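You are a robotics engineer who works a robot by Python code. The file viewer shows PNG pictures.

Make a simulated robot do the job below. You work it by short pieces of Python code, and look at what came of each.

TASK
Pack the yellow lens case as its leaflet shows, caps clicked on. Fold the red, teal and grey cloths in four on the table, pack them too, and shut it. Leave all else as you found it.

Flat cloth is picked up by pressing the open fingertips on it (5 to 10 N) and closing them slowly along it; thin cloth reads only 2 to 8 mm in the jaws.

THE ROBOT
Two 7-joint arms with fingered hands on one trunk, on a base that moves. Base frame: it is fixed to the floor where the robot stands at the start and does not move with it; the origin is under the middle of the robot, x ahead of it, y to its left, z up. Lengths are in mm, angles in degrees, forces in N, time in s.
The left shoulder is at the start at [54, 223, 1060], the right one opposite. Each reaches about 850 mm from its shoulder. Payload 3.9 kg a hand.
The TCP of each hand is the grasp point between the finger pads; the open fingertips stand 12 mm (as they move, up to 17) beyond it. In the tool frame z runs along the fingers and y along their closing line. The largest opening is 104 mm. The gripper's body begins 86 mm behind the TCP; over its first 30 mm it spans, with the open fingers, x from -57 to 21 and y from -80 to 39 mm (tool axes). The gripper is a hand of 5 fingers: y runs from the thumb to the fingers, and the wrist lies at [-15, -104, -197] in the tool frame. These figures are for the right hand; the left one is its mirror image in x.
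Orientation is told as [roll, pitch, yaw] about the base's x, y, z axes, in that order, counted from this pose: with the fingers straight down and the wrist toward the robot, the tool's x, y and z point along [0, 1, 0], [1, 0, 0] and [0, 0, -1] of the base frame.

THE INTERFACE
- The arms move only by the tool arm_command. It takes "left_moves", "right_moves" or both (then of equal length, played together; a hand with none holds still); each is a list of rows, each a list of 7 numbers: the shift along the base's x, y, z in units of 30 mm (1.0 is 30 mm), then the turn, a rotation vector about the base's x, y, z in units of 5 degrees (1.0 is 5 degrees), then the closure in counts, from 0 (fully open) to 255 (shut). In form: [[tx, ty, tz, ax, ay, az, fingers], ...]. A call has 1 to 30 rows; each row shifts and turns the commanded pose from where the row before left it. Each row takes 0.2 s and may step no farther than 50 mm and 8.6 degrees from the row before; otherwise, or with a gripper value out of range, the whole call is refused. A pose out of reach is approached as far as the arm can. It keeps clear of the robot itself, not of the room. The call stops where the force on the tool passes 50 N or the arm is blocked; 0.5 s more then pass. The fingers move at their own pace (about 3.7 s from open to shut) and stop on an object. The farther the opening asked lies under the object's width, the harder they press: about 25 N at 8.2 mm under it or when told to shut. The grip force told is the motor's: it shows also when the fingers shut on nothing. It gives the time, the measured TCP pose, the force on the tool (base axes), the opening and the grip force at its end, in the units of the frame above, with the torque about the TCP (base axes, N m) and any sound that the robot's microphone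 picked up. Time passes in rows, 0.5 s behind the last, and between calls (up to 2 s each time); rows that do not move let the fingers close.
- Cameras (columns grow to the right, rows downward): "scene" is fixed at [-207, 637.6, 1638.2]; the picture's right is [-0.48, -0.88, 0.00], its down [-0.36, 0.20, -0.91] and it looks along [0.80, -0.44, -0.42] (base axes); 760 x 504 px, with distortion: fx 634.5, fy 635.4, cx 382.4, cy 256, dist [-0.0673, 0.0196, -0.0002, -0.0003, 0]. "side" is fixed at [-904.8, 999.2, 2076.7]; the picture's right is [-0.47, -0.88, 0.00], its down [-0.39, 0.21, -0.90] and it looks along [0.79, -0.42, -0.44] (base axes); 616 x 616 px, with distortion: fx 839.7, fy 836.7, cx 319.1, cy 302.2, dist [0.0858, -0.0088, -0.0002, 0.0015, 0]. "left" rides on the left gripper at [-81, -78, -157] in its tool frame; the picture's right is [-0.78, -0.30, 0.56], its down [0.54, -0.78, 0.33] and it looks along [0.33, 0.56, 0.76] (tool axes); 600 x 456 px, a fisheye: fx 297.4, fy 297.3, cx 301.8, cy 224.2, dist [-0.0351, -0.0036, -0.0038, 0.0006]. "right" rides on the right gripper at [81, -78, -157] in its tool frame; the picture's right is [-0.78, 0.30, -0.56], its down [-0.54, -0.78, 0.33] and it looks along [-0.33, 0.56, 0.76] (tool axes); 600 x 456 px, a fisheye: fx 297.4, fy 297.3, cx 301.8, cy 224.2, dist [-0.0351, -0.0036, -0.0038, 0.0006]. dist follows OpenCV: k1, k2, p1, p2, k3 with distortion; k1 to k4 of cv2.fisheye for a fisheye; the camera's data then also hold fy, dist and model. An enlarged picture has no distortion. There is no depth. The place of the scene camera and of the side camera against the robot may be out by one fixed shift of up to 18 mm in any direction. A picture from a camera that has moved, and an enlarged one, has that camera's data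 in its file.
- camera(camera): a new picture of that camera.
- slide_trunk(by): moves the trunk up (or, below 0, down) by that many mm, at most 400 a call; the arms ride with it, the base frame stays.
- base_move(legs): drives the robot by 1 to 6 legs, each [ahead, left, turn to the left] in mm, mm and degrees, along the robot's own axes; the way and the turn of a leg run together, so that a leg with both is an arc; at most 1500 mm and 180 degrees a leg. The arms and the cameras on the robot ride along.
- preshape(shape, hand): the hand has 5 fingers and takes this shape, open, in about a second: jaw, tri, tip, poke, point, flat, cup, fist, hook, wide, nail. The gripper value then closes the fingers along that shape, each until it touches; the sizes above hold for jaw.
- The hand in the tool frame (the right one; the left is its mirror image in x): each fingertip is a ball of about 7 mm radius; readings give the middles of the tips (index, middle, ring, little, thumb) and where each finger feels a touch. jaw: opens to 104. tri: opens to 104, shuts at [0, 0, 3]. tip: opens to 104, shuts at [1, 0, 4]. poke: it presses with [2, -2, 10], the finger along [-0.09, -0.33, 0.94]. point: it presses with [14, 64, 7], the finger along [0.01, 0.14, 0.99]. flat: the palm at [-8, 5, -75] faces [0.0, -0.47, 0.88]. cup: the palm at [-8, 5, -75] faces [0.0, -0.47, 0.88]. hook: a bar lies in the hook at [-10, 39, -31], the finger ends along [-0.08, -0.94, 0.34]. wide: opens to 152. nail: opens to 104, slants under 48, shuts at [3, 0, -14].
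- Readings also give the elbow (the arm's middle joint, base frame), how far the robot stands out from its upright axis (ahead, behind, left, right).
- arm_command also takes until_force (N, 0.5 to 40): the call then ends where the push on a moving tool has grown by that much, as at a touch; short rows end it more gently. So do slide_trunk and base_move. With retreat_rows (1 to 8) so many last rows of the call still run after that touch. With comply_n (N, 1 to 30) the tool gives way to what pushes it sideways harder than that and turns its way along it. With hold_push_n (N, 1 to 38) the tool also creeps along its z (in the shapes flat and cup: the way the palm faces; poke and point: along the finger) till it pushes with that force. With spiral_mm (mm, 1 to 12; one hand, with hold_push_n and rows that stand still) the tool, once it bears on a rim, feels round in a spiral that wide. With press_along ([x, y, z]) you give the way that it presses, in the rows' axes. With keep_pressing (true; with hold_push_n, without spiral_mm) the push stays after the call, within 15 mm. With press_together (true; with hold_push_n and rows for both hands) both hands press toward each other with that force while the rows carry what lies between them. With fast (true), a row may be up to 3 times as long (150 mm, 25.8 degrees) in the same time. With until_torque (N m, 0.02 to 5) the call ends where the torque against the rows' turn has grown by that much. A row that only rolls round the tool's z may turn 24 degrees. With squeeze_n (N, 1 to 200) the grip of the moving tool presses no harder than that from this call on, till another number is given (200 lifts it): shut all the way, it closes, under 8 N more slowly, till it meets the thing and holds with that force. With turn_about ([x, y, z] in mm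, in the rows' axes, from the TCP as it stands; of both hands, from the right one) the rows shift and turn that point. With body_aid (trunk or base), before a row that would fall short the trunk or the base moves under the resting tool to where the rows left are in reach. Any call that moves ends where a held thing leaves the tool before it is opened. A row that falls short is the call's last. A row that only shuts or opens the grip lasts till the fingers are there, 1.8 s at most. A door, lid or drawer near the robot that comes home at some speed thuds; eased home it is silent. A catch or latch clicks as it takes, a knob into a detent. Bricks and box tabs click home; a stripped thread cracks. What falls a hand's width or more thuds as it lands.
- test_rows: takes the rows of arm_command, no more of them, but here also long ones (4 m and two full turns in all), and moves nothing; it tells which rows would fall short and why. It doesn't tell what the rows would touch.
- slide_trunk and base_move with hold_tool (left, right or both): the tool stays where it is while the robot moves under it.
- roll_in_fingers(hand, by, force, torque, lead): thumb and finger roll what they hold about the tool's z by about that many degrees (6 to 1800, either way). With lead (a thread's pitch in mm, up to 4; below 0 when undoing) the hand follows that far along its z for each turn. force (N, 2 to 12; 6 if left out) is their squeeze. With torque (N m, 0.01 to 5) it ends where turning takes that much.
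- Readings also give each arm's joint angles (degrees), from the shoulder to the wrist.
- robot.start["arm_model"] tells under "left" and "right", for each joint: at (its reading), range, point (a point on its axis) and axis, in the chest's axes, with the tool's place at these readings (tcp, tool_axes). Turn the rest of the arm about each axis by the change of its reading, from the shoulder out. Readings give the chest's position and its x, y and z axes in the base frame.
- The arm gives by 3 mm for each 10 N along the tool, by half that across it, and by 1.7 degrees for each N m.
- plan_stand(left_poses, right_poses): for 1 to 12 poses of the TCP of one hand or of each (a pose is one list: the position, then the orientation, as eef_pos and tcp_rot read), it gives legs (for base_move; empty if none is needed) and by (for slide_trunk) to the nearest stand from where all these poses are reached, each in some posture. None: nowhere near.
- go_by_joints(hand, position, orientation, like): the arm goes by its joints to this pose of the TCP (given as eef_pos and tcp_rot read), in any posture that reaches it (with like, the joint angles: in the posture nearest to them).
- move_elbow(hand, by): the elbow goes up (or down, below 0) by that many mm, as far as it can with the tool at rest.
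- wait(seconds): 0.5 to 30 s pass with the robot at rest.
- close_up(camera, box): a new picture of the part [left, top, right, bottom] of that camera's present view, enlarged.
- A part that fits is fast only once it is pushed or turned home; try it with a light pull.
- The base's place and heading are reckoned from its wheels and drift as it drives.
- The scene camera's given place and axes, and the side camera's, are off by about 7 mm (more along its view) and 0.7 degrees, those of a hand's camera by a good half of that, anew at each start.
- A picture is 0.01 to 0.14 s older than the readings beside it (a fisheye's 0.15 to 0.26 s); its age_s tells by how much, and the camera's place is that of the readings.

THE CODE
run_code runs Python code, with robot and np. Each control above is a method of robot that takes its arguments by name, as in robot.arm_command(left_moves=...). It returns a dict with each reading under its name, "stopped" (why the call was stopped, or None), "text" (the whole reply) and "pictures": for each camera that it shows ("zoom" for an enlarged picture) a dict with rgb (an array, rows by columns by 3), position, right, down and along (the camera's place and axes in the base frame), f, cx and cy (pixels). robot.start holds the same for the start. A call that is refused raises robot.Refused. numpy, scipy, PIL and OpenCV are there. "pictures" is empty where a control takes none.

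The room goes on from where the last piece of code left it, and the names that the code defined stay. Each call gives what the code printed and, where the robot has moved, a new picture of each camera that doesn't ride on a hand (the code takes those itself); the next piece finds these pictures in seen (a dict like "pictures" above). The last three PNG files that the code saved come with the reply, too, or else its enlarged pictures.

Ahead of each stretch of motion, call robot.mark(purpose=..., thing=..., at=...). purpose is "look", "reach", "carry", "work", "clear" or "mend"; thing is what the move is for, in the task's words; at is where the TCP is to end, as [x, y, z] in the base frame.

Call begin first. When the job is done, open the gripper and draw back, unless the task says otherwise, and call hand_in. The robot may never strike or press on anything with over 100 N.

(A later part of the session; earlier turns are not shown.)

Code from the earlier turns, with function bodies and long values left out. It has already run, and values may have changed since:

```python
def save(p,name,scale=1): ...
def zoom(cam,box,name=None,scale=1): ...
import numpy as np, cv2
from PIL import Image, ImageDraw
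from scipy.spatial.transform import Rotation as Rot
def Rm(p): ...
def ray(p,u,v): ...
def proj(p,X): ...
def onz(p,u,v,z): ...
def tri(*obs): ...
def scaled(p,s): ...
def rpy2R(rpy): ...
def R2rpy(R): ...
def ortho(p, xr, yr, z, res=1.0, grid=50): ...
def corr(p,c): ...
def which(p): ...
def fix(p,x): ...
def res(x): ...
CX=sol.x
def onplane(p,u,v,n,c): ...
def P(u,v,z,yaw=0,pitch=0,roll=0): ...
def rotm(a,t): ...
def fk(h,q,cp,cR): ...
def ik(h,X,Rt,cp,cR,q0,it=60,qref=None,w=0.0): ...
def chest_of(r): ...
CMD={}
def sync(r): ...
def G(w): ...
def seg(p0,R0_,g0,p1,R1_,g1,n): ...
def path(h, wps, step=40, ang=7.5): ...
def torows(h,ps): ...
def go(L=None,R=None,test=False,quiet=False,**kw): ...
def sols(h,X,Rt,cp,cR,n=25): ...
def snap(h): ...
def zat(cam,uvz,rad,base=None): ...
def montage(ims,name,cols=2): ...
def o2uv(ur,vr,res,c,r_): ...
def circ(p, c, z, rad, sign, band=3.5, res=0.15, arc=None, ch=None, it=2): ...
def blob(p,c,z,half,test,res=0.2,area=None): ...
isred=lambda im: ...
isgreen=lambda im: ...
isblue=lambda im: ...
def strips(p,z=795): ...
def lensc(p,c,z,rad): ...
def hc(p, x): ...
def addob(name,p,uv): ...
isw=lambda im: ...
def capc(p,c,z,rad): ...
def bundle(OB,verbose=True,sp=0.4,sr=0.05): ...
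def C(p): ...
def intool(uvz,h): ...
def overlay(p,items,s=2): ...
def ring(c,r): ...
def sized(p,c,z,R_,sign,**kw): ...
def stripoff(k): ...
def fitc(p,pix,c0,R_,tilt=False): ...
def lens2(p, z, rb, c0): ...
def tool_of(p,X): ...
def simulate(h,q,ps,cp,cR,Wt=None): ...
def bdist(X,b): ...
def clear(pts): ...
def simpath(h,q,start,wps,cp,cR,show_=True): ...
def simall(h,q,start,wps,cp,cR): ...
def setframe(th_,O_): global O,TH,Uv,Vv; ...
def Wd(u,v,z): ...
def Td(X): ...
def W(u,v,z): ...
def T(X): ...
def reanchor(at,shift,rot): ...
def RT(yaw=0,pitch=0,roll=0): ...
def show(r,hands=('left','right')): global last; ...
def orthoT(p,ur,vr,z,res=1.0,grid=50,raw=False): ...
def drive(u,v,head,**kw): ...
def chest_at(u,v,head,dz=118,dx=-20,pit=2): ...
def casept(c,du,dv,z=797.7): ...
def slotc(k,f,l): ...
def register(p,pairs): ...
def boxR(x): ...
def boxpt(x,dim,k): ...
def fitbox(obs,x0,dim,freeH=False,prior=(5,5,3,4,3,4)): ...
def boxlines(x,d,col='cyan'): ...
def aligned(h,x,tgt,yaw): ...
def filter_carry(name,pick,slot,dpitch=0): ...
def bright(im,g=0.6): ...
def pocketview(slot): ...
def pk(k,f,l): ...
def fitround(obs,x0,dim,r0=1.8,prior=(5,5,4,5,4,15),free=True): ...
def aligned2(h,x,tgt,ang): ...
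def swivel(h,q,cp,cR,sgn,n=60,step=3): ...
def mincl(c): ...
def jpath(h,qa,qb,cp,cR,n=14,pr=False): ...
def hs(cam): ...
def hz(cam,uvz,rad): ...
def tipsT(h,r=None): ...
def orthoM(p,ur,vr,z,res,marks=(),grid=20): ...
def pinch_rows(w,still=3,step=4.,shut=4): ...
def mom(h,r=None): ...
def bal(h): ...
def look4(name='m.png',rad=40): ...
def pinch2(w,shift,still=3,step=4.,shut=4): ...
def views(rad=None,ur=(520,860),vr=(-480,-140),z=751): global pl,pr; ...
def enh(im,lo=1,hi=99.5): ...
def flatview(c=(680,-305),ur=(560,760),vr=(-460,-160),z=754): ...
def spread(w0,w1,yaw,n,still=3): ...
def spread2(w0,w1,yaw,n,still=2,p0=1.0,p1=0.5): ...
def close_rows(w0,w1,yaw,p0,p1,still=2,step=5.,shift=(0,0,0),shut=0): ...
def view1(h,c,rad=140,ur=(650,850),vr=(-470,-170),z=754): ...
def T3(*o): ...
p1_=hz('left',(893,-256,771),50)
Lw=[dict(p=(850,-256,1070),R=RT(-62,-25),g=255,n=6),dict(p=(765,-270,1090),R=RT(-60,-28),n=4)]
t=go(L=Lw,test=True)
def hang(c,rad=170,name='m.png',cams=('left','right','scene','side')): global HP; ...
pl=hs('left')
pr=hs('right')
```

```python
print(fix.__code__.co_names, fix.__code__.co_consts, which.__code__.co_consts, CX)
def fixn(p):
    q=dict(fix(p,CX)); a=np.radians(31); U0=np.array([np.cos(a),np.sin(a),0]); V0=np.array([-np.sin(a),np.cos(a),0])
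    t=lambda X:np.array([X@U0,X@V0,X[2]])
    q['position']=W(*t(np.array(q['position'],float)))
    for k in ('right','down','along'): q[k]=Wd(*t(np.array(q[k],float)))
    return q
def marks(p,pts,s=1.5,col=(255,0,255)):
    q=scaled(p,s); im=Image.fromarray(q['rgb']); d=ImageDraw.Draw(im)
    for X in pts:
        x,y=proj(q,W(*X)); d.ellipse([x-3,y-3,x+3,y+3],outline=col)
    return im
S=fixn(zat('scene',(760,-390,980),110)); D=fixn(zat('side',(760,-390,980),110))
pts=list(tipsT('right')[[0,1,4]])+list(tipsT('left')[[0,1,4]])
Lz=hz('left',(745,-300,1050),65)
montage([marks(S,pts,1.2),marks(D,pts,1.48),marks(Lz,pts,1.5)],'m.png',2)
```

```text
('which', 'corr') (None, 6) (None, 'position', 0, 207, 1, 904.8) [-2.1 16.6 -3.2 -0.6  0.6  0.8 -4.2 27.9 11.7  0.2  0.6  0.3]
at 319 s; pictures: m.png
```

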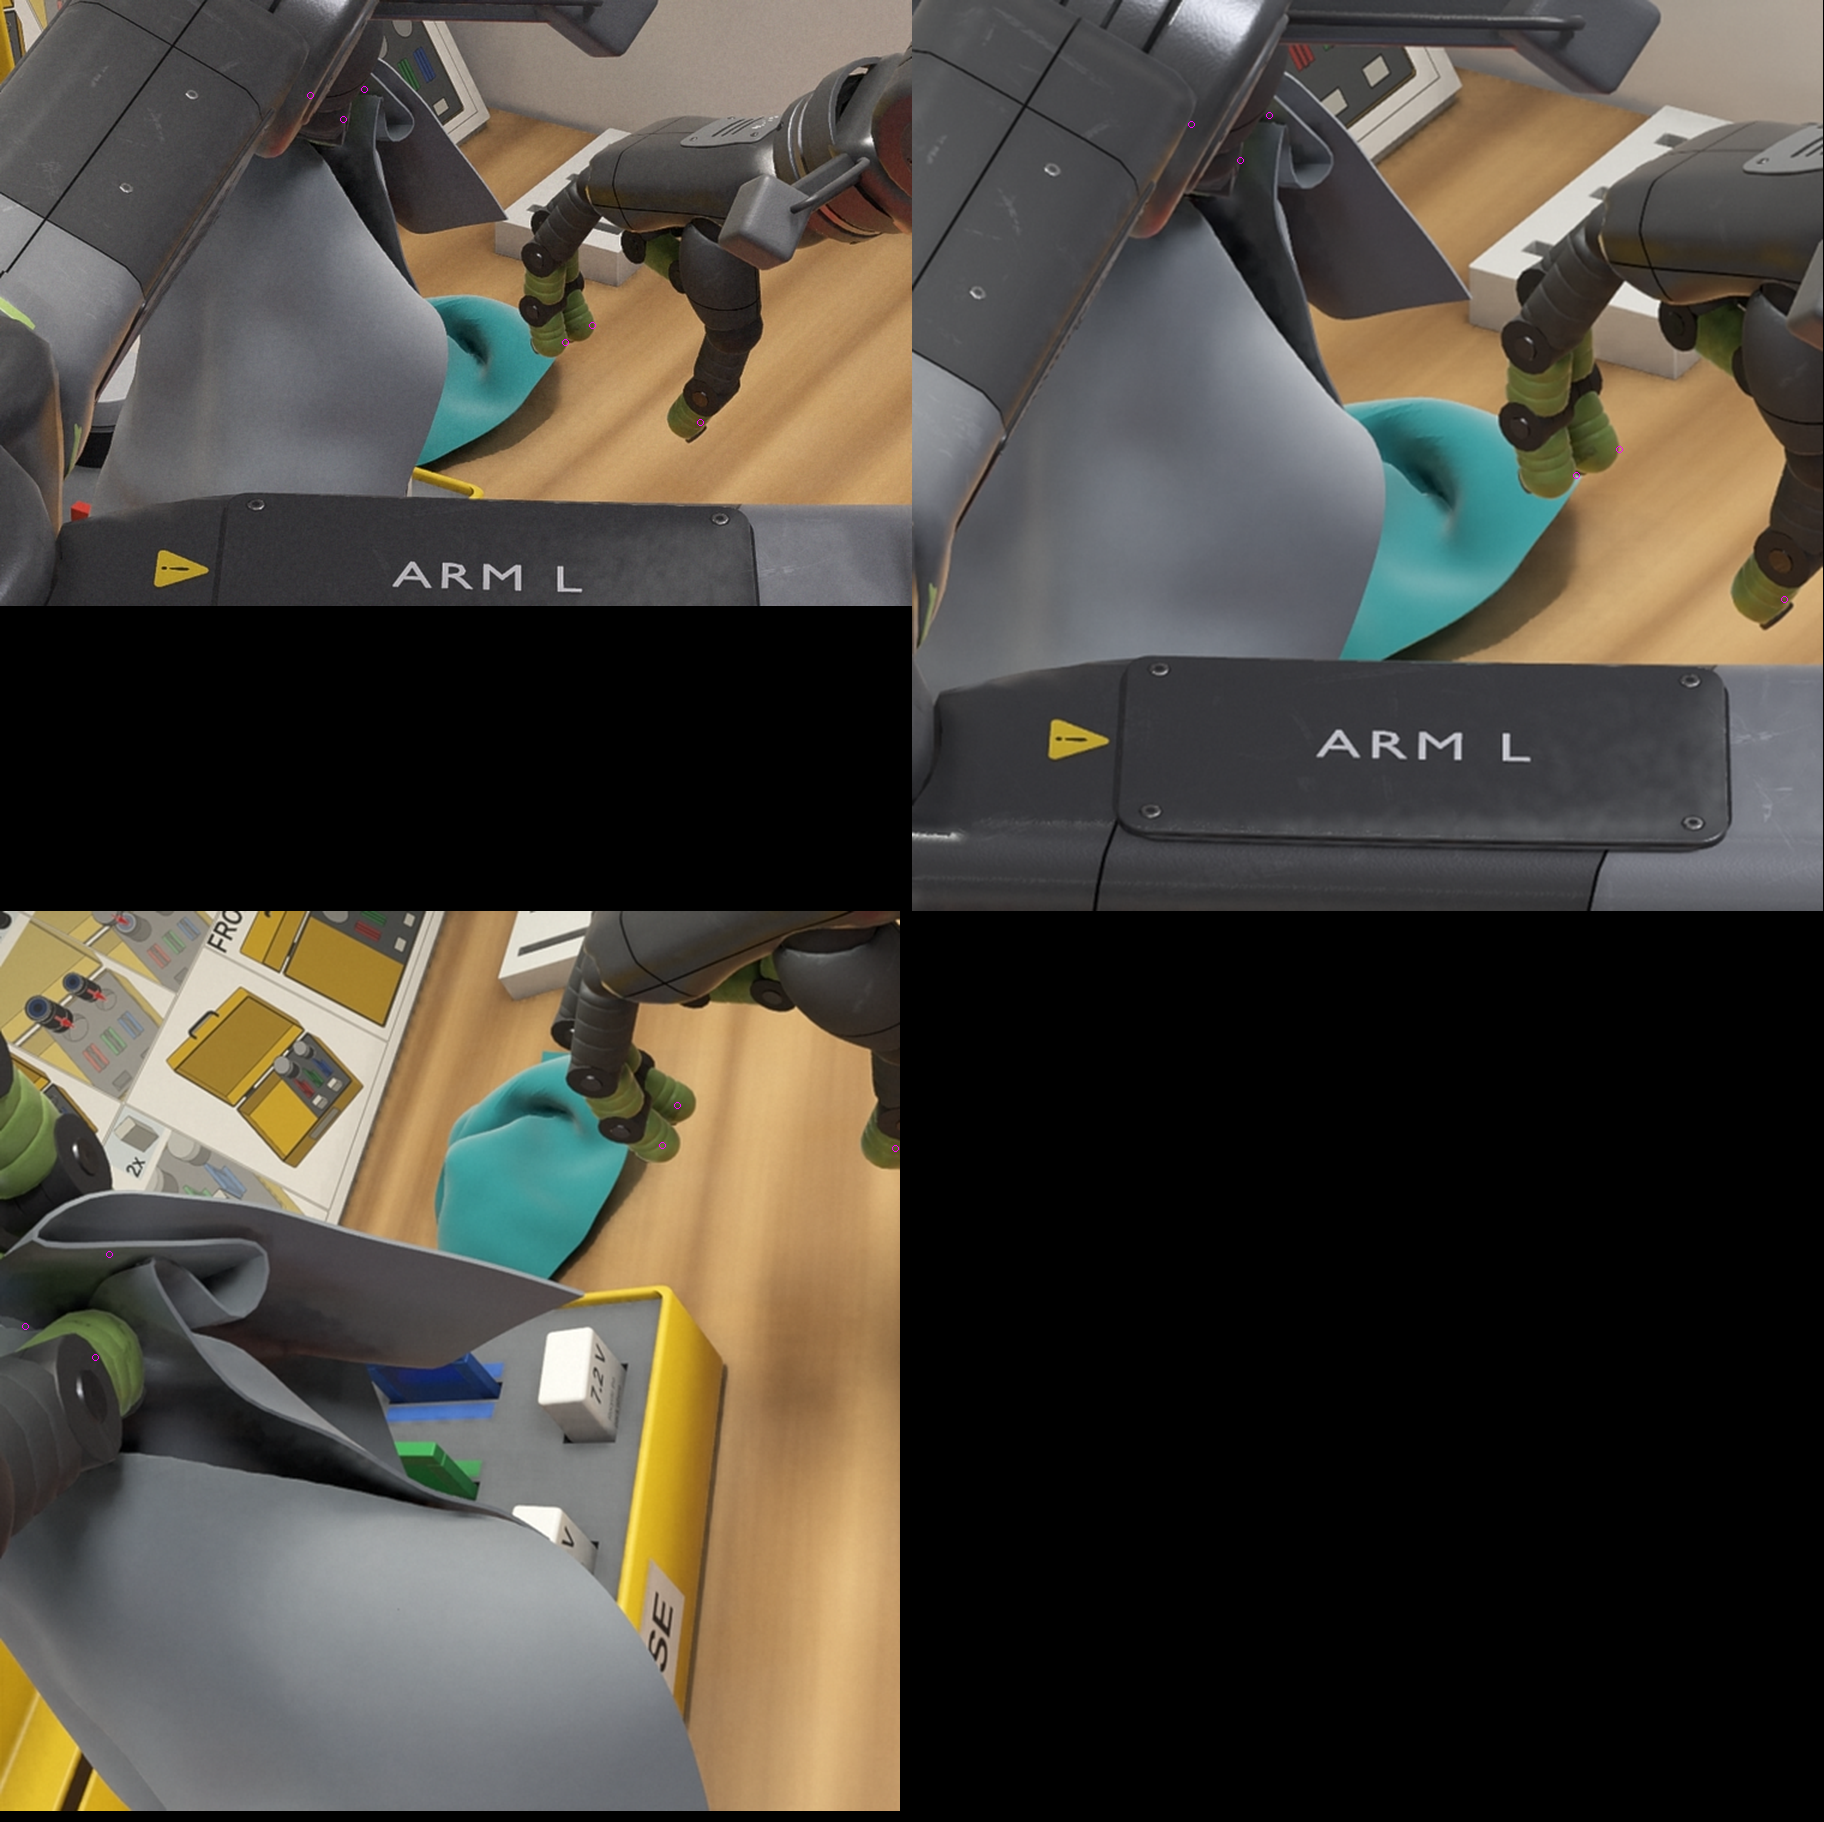

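```python
def fixm(p):
    q=fixn(p); q['position']=q['position']+6.5*np.array(q['right']); return q
S['position']=S['position']+6.5*S['right']; D['position']=D['position']+6.5*D['right']
def px(x,y,s): return ((x+.5)/s-.5,(y+.5)/s-.5)
tip,e=T3((S,*px(507,220,1.2)),(D,*px(558,300,1.48)),(Lz,*px(585,384,1.5))); print(tip,e)
k1,e=T3((S,*px(425,232,1.2)),(D,*px(433,319,1.48)),(Lz,*px(438,455,1.5))); print(k1,e)
# a point of the front edge: walk along the edge in the left picture, find the depth where it falls on the scene picture's edge
def edgept(p1,xy,p2,line):
    o,d=ray(p1,*xy); ts=np.linspace(60,500,2000); P=o+ts[:,None]*d; uv=proj(p2,P)
    L=np.array(line,float); best=None
    for a,b in zip(L[:-1],L[1:]):
        t=np.clip(((uv-a)@(b-a))/((b-a)@(b-a)),0,1); dist=np.linalg.norm(uv-(a+t[:,None]*(b-a)),axis=1); i=dist.argmin()
        if best is None or dist[i]<best[0]: best=(dist[i],T(P[i]))
    return best[1].round(1),round(best[0],1)
ln=[px(558,300,1.48),px(500,212,1.48),px(455,140,1.48),px(420,100,1.48)]
for xy in ((440,339),(330,314),(220,291)): print(edgept(Lz,px(*xy,1.5),D,ln))
k2,_=edgept(Lz,px(440,339,1.5),D,ln)
e1=(k2-tip)/np.linalg.norm(k2-tip); e2=(k1-tip)/np.linalg.norm(k1-tip); n_=np.cross(e1,e2); n_/=np.linalg.norm(n_); b_=(e1+e2)/np.linalg.norm(e1+e2)
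print('edges',e1.round(2).tolist(),e2.round(2).tolist(),np.degrees(np.arccos(e1@e2)),'normal',n_.tolist(),'bisector',b_.tolist())
```

```text
[ 711.5 -300.8 1052.7] [1.0, 0.7, 0.3]
[ 743.9 -300.4 1039. ] [1.6, 1.5, 0.0]
(array([ 722.9, -295.9, 1071.7]), np.float64(0.1))
(array([ 727.5, -287.7, 1088.7]), np.float64(0.1))
(array([ 733.6, -281.4, 1102.7]), np.float64(0.0))
edges [0.5, 0.22, 0.84] [0.92, 0.01, -0.39] 82.00624504329477 normal [-0.09452630613428219, 0.9762279211603772, -0.1950482591450035] bisector [0.9430198635669309, 0.15059240120471415, 0.29670771074848307]
at 319 s; pictures: none, as the robot has not moved
```

```python
def Rfrom(z,y):
    z=Wd(*z); z/=np.linalg.norm(z); y=Wd(*y); y-=z*(y@z); y/=np.linalg.norm(y); return np.array([np.cross(y,z),y,z]).T
print(T3((S,*px(440,312,1.2)),(D,*px(463,440,1.48)),(Lz,*px(560,640,1.5))))
Rg=Rfrom(b_,-n_); print(Td(Rg[:,0]))
gp=tip+18*b_; pre=tip-32*b_
sync(last); cp,cR=chest_of(last); q=np.array(last['right_joint angles']); X,Rt,pts,_=fk('right',q,cp,cR)
def slerp(Ra,Rb,t): return Rot.from_rotvec(Rot.from_matrix(Rb@Ra.T).as_rotvec()*t).as_matrix()@Ra
Rm1=slerp(CMD['right']['R'],Rg,0.55)
simpath('right',q,(X,Rt),[('mid',(690,-420,985),Rm1),('pre',tuple(pre),Rg),('grasp',tuple(gp),Rg)],cp,cR)
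Rw=[dict(p=(690,-420,985),R=Rm1,g=G(36),n=10),dict(p=tuple(pre-12*b_),R=Rg,n=8),dict(p=tuple(pre),n=1)]
t=go(R=Rw+[dict(p=tuple(gp),n=3)],test=True)
```

```text
(array([ 722.9, -276. , 1025.6]), [1.5, 0.9, 1.8])
[-0.3  0.2  0.9]
mid err 0.2 q [ -1.  -5. -11. 125.  -8. -35.  50.] elb [ 205. -387.  854.] {'shelf': 41, 'scale': 105, 'wall': 311, 'lid': 377}
pre err 87.6 q [-17. -22. -19. 106.   7.  23.  38.] elb [ 153. -273.  890.] {'shelf': 176, 'scale': 202, 'wall': 440, 'lid': 501}
grasp err 83.3 q [ -4. -22. -20.  99.  33.  26.  15.] elb [ 216. -289.  880.] {'shelf': 204, 'scale': 212, 'wall': 440, 'lid': 457}
22 rows: every row is in reach
right fingertips at the last pose, as now bent (base frame): [[798.0, 96.0, 1073.0], [805.0, 97.0, 1057.0], [744.0, 91.0, 1016.0], [744.0, 88.0, 1003.0], [762.0, 147.0, 1052.0]]
at 319 s; pictures: scene, side
```

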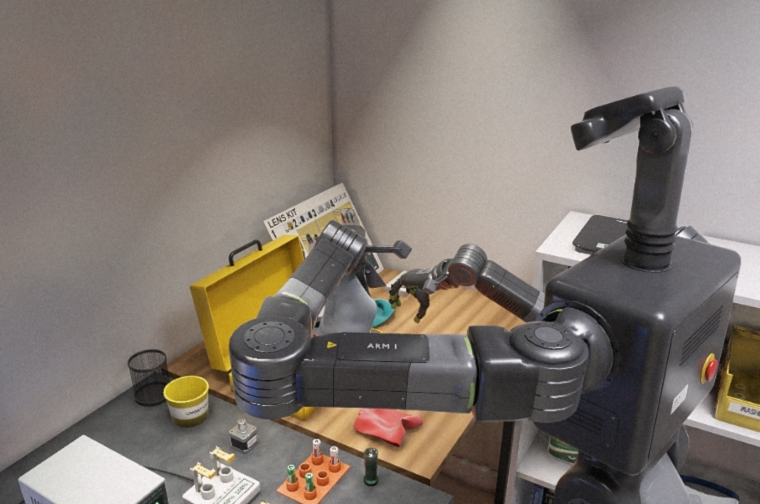

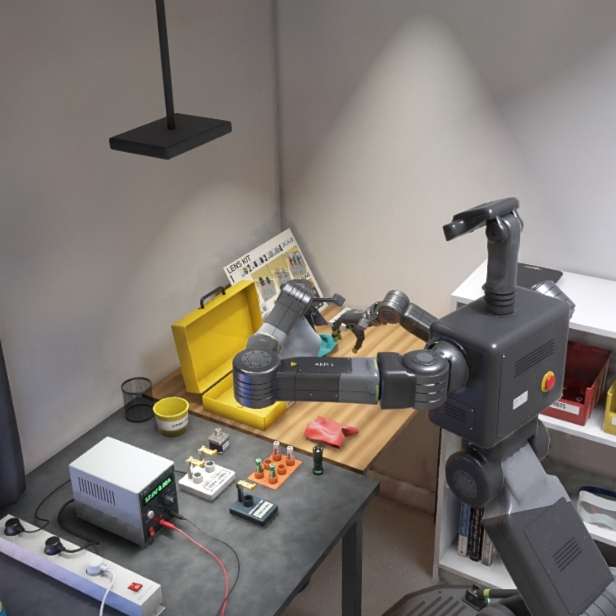

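```python
L0=T(last['left_eef_pos']); RL0=rpy2R(last['left_tcp_rot']); L1=np.array([772,-305,1090.]); Rz40=rotm([0,0,1],np.radians(40))
tip2=L1+Rz40@(tip-L0); b2=Rz40@b_; n2=Rz40@n_; Rg=Rfrom(b2,-n2); pre=tip2-34*b2; gp=tip2+18*b2; print(tip2,b2,pre)
Rm1=slerp(CMD['right']['R'],Rg,0.55)
simpath('right',q,(X,Rt),[('mid',(715,-470,985),Rm1),('pre',tuple(pre),Rg),('grasp',tuple(gp),Rg)],cp,cR)
Rw=[dict(p=(715,-470,985),R=Rm1,g=G(36),n=9),dict(p=tuple(pre-14*b2),R=Rg,n=7),dict(p=tuple(pre),n=1)]
Lw=[dict(p=tuple(L1),R=Rz40@RL0,g=255,n=12)]
t=go(L=Lw,R=Rw,test=True)
```

```text
[ 750.3 -363.9 1051.9] [0.6 0.7 0.3] [ 729.  -388.4 1041.8]
mid err 0.0 q [ 14.  14.  -0. 113.  47. -48.  30.] elb [ 256. -516.  874.] {'shelf': 31, 'scale': 65, 'wall': 301, 'lid': 371}
pre err 0.2 q [  8.  -3.  -7. 105.  90. -18.   7.] elb [ 252. -414.  858.] {'shelf': 38, 'scale': 72, 'wall': 308, 'lid': 432}
grasp err 0.2 q [ 13.  -7. -11. 101.  80. -14.  12.] elb [ 285. -396.  866.] {'shelf': 155, 'scale': 190, 'wall': 421, 'lid': 399}
17 rows: every row is in reach
left fingertips at the last pose, as now bent (base frame): [[835.0, 131.0, 1092.0], [828.0, 148.0, 1091.0], [782.0, 154.0, 1145.0], [776.0, 165.0, 1148.0], [818.0, 135.0, 1087.0]]
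right fingertips at the last pose, as now bent (base frame): [[857.0, 39.0, 1058.0], [862.0, 43.0, 1041.0], [819.0, -1.0, 1000.0], [820.0, -3.0, 987.0], [797.0, 54.0, 1036.0]]
at 319 s; pictures: scene, side
```

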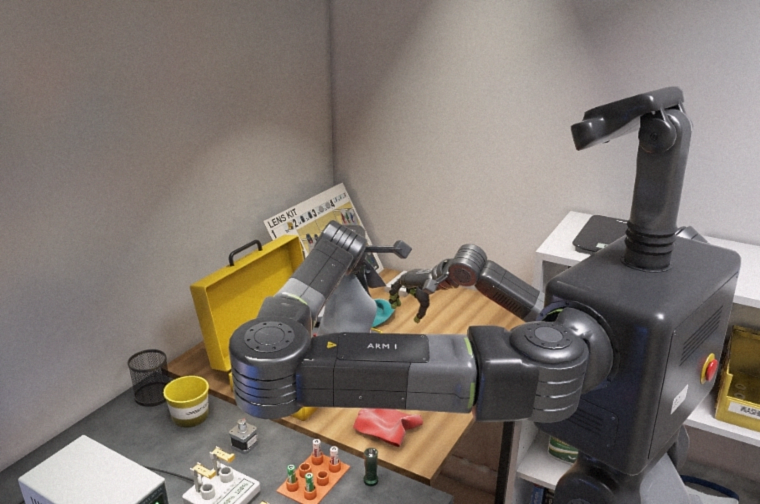

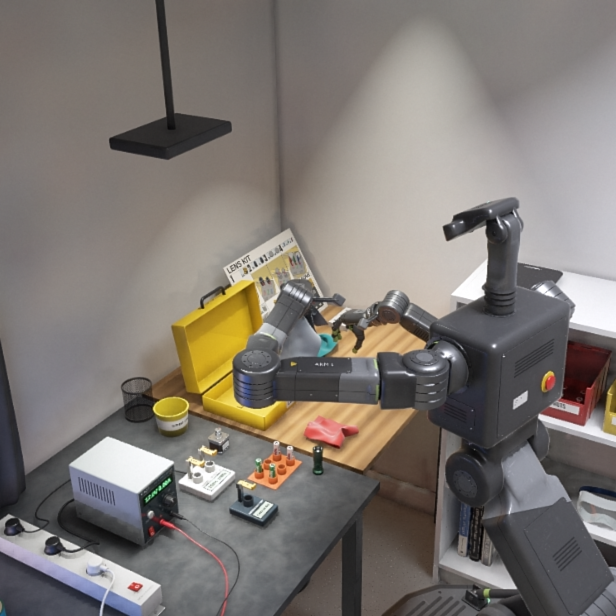

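```python
import types
hang((760,-290,1010),170)
s=robot.camera(camera='scene')['pictures']['scene']
from PIL import Image
Image.fromarray(s['rgb']).resize((1520,1008),Image.LANCZOS).save('sc.png')
```

```text
at 319 s; pictures: m.png, sc.png
```

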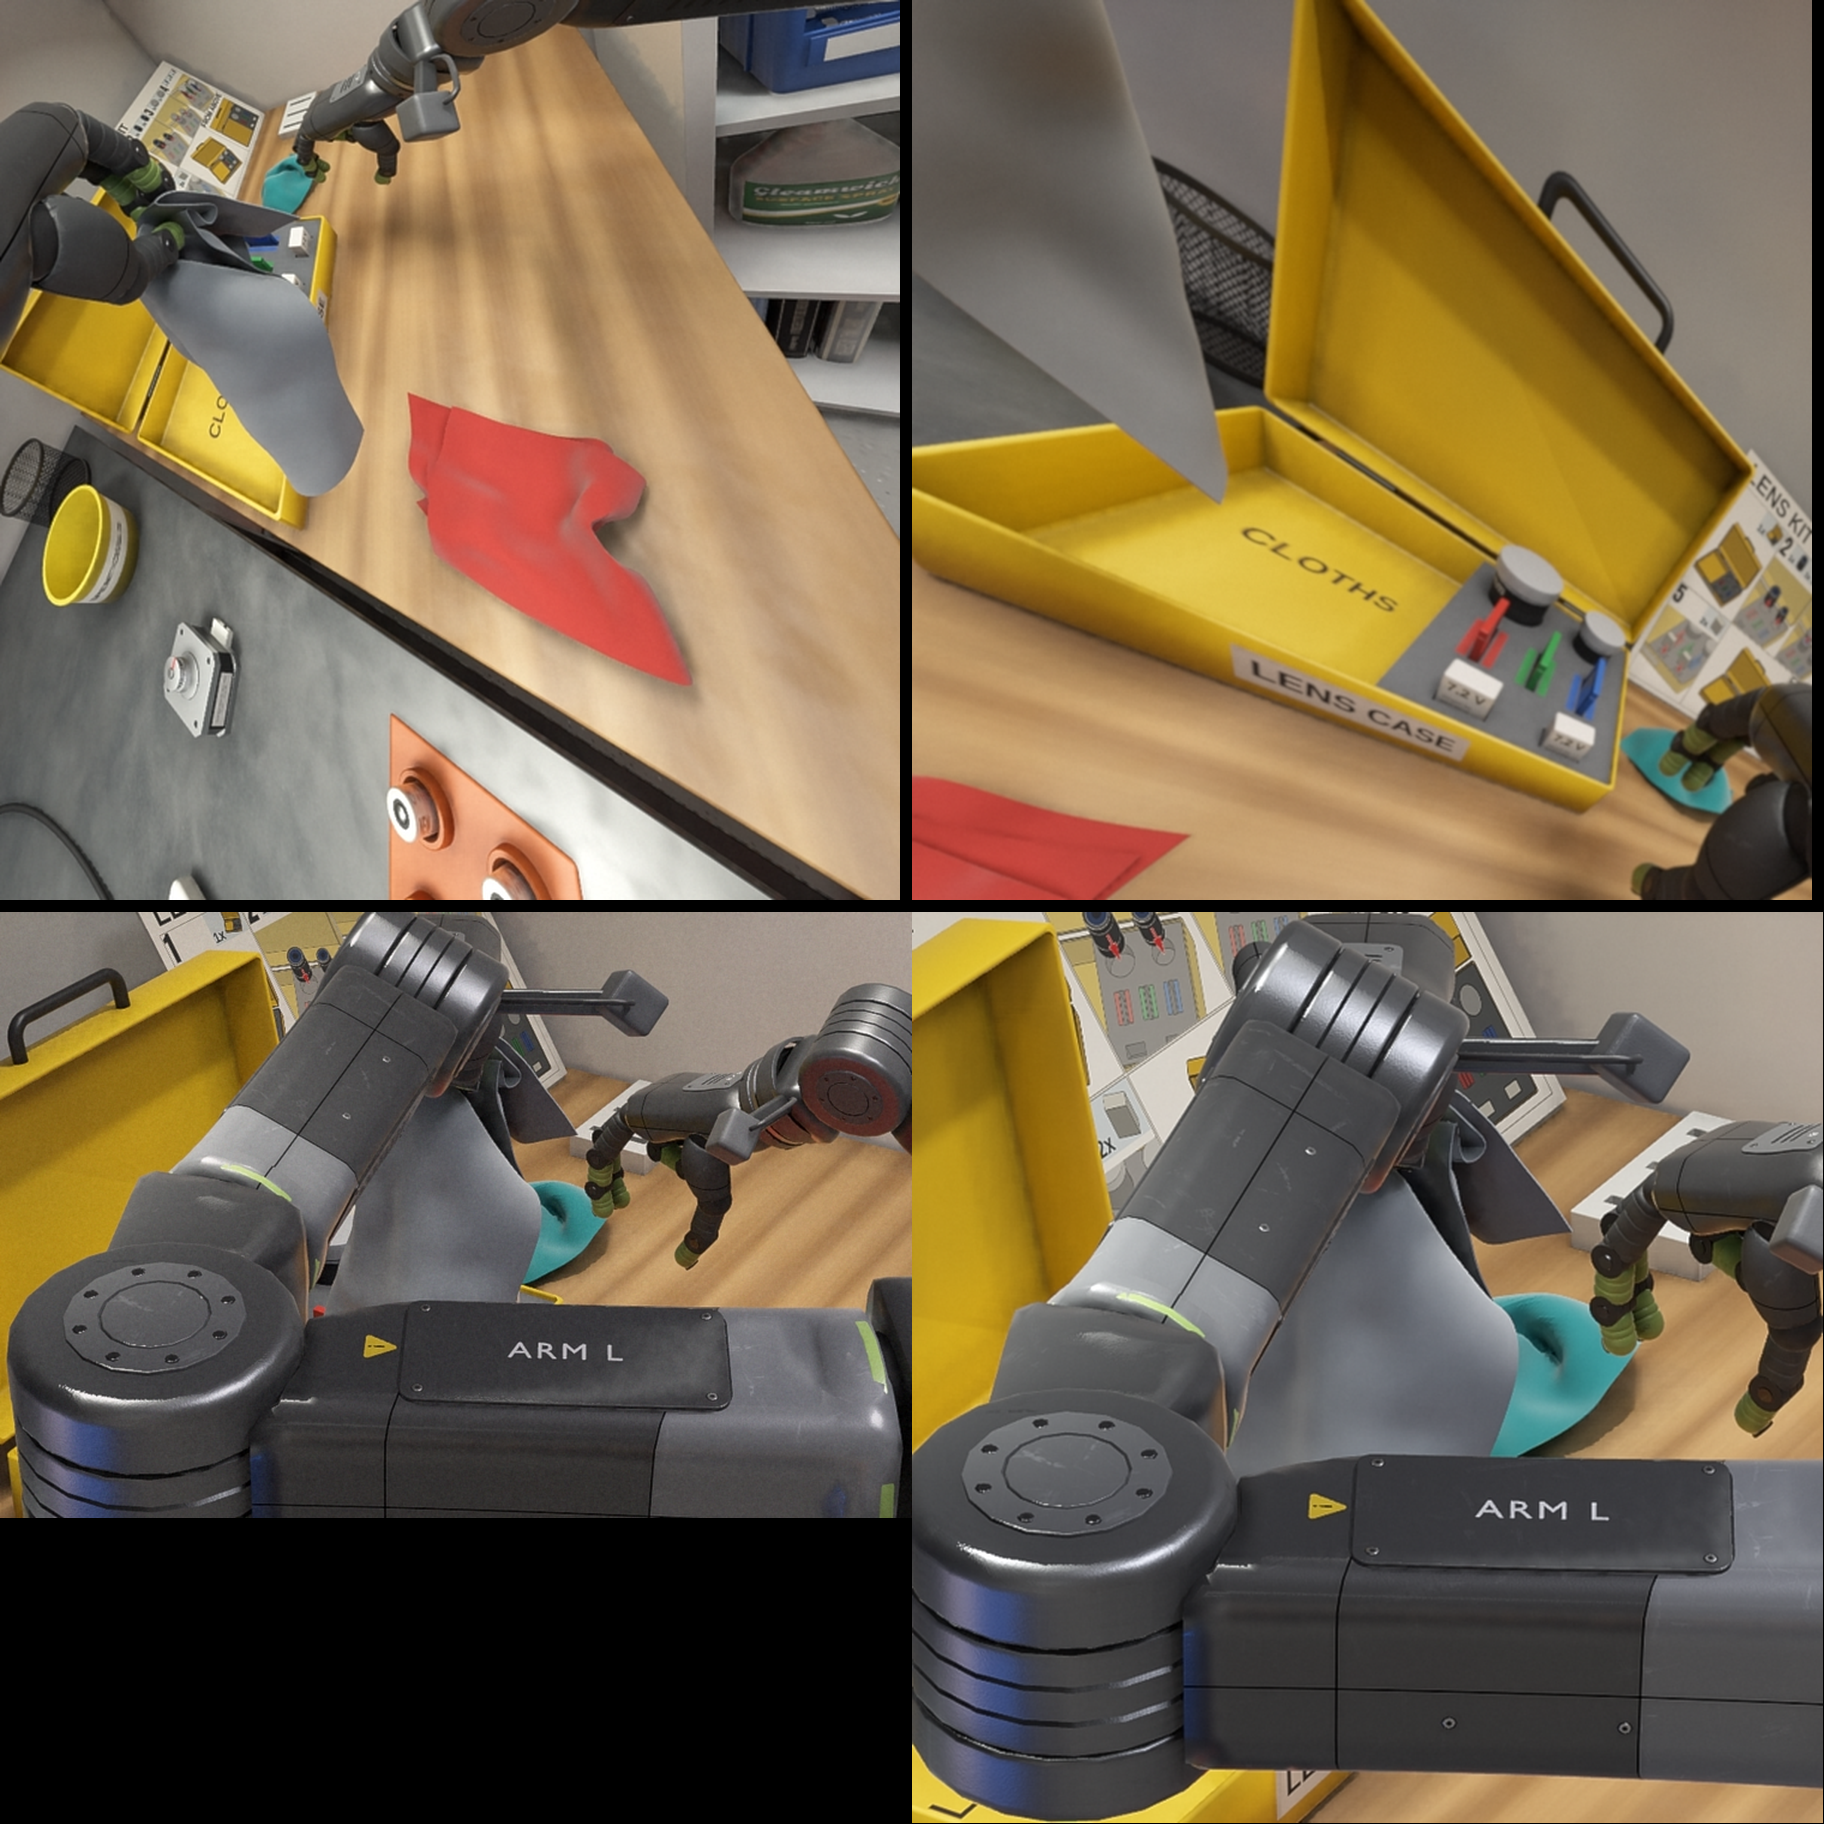

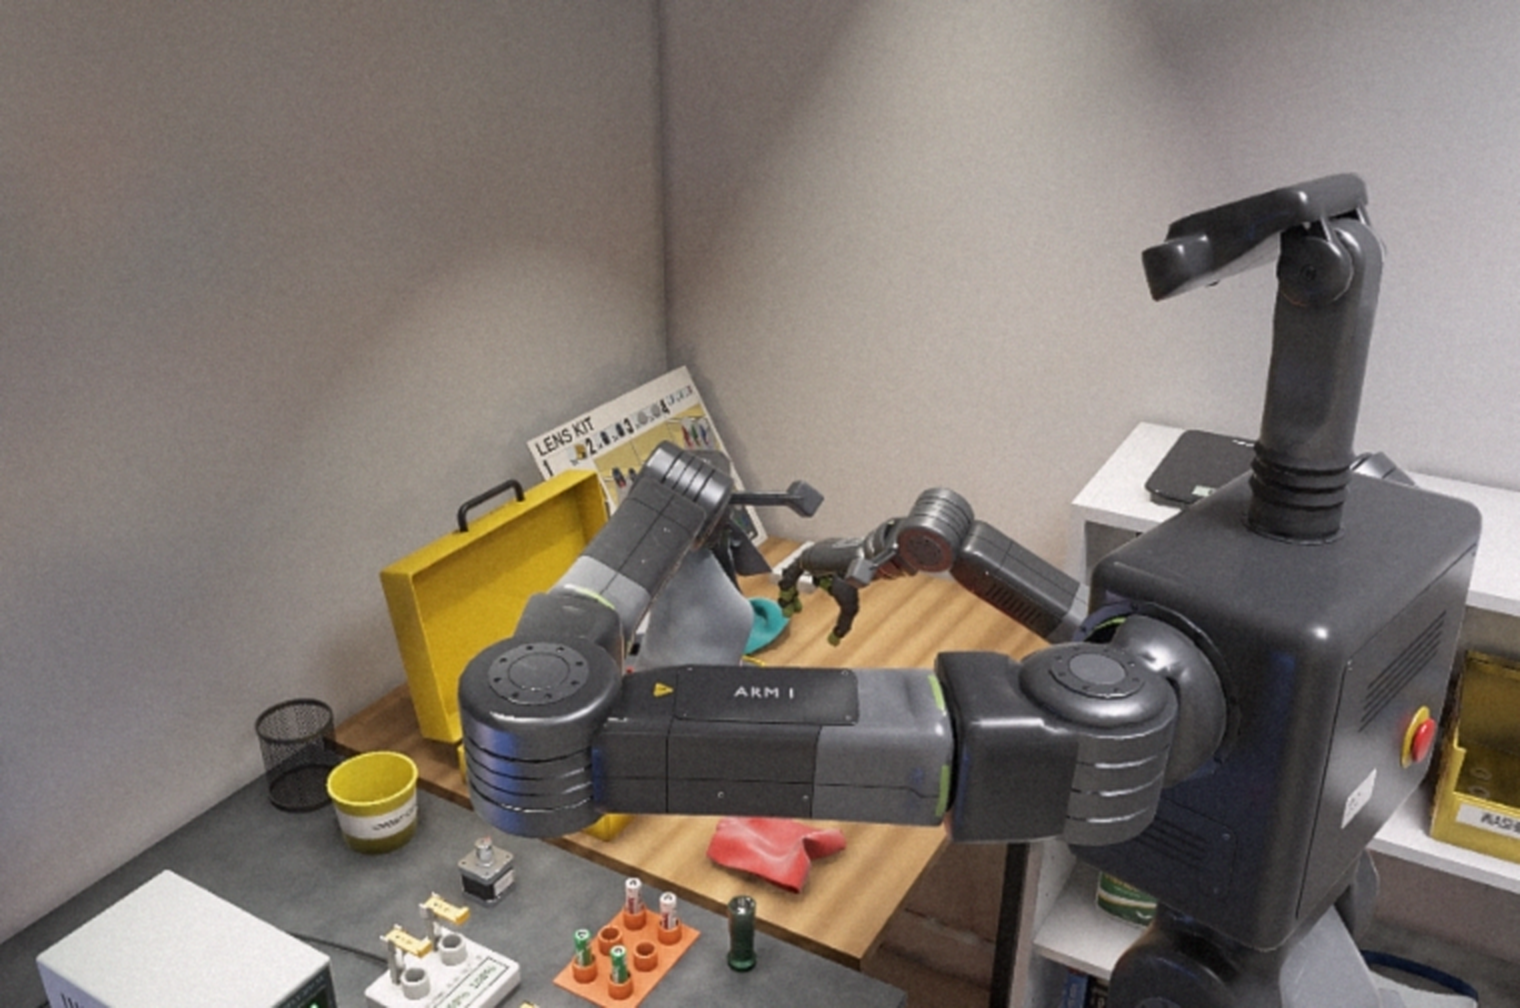

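```python
sync(last)
robot.mark(purpose='reach',thing='grey cloth',at=[float(x) for x in W(*gp)])
r=go(L=Lw,R=Rw)
hang((755,-355,1052),110)
```

```text
t 322.9 stopped: 
L UVz [ 771.5 -306.5 1089. ] ypr [-20.5 -28.1   0.5] F [ 0.2  0.5 -0.5] w 8.8 gf 20.3 elb [ 634.   71. 1183.] q [ 92.  28. -84. 113.  28. -83.  80.]
R UVz [ 729.  -388.6 1042.3] ypr [-44.6 -11.1 107.9] F [0.1 0.  0.3] w 36.0 gf 0.1 elb [ 255. -550.  888.] q [ 16.  22. -31. 105.  85.  11.  31.]
at 324 s; pictures: scene, side, m.png
```

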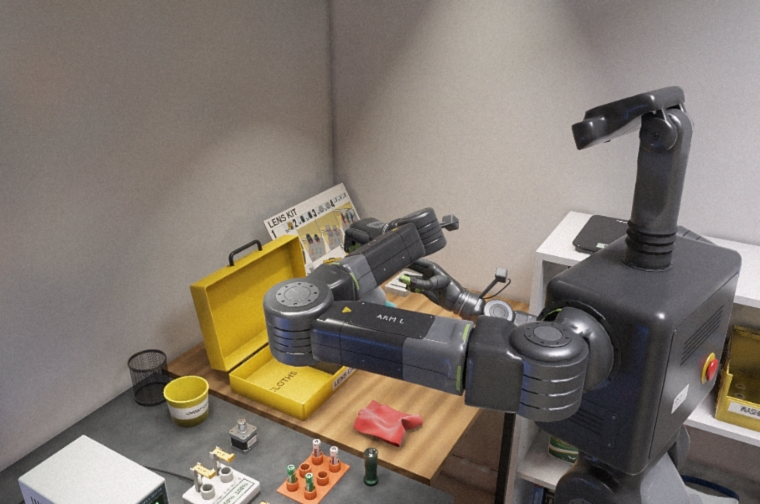

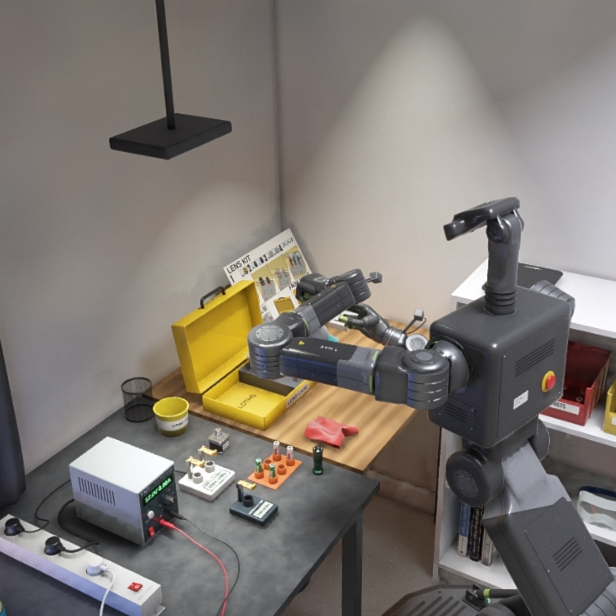

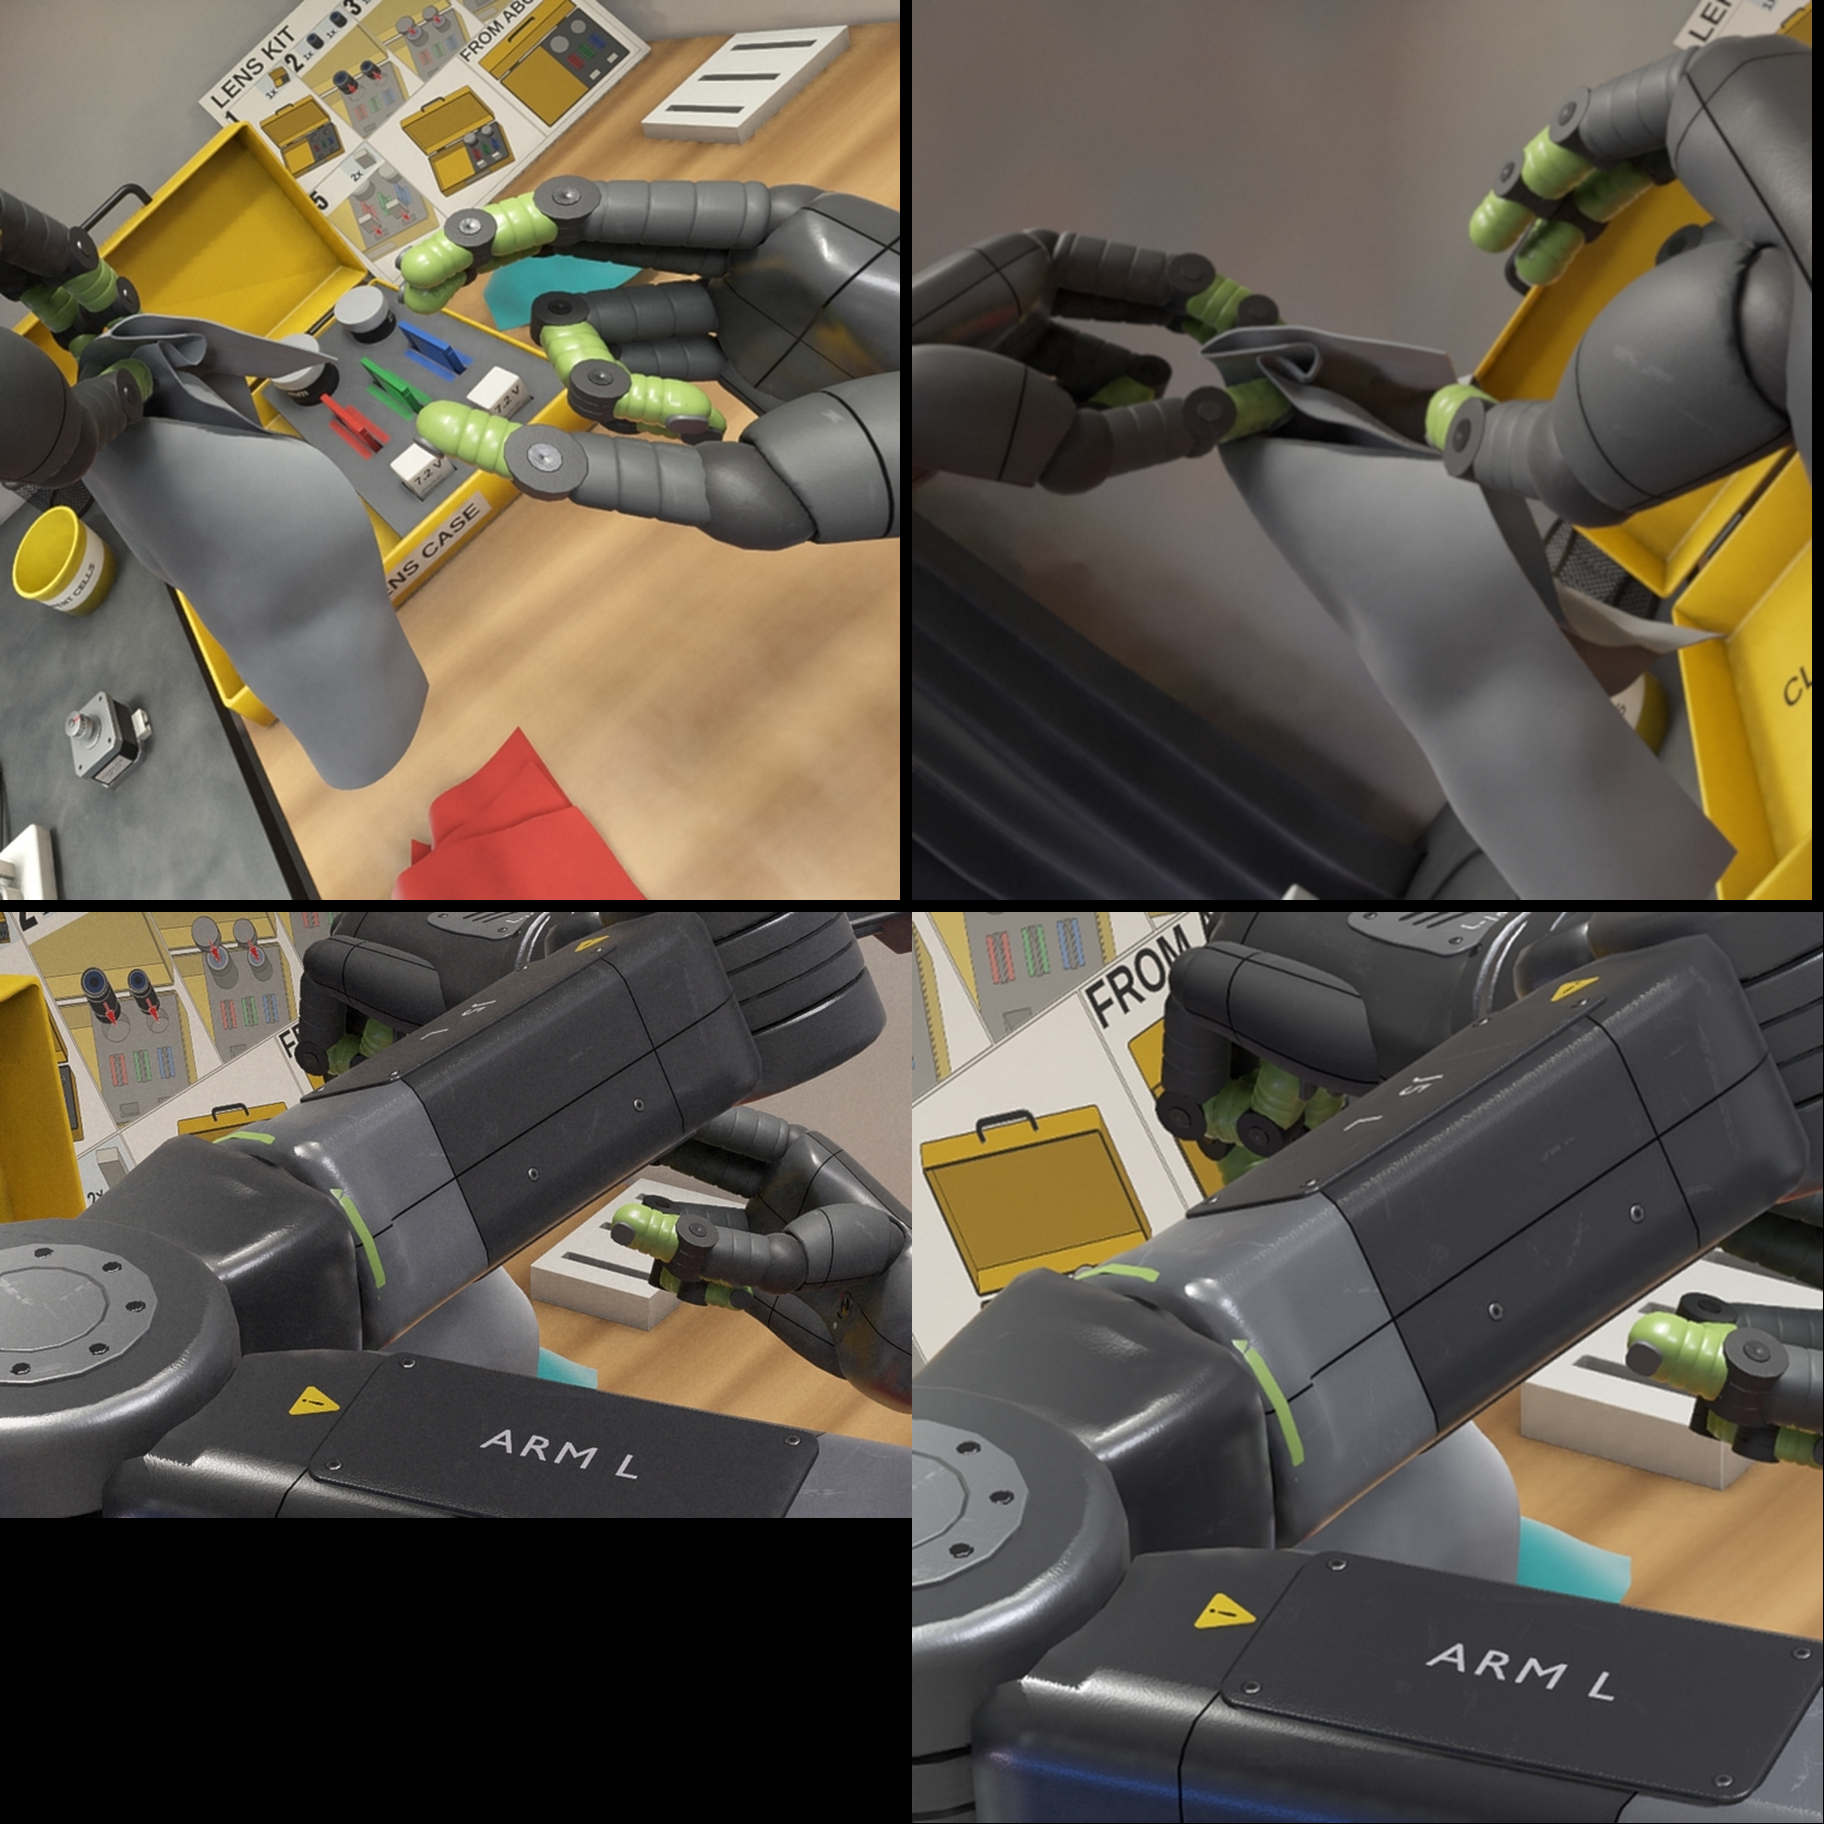

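```python
print(HP.keys())
print(T3((HP['left'],*px(337,358,1.5)),(HP['right'],*px(1448-912,355,1.5))))
print(tipsT('right'))
def crop(p,c,half,s):
    u,v=proj(p,W(*c)); 
    im=Image.fromarray(p['rgb']).crop((int(u-half),int(v-half),int(u+half),int(v+half))).resize((int(2*half*s),)*2,Image.LANCZOS)
    return im
a=hz('left',(755,-355,1052),50); b=hz('right',(755,-355,1052),50)
montage([marks(a,[tip2,gp]),marks(b,[tip2,gp])],'m.png')
```

```text
dict_keys(['left', 'right', 'scene', 'side'])
(array([ 754.6, -364.3, 1045.1]), [0.3, 0.3])
[[ 745.9 -403.8 1054.7]
 [ 751.8 -402.1 1039.7]
 [ 698.  -421.6 1001.3]
 [ 697.6 -423.8  988.8]
 [ 712.6 -368.4 1038.8]]
at 324 s; pictures: m.png
```

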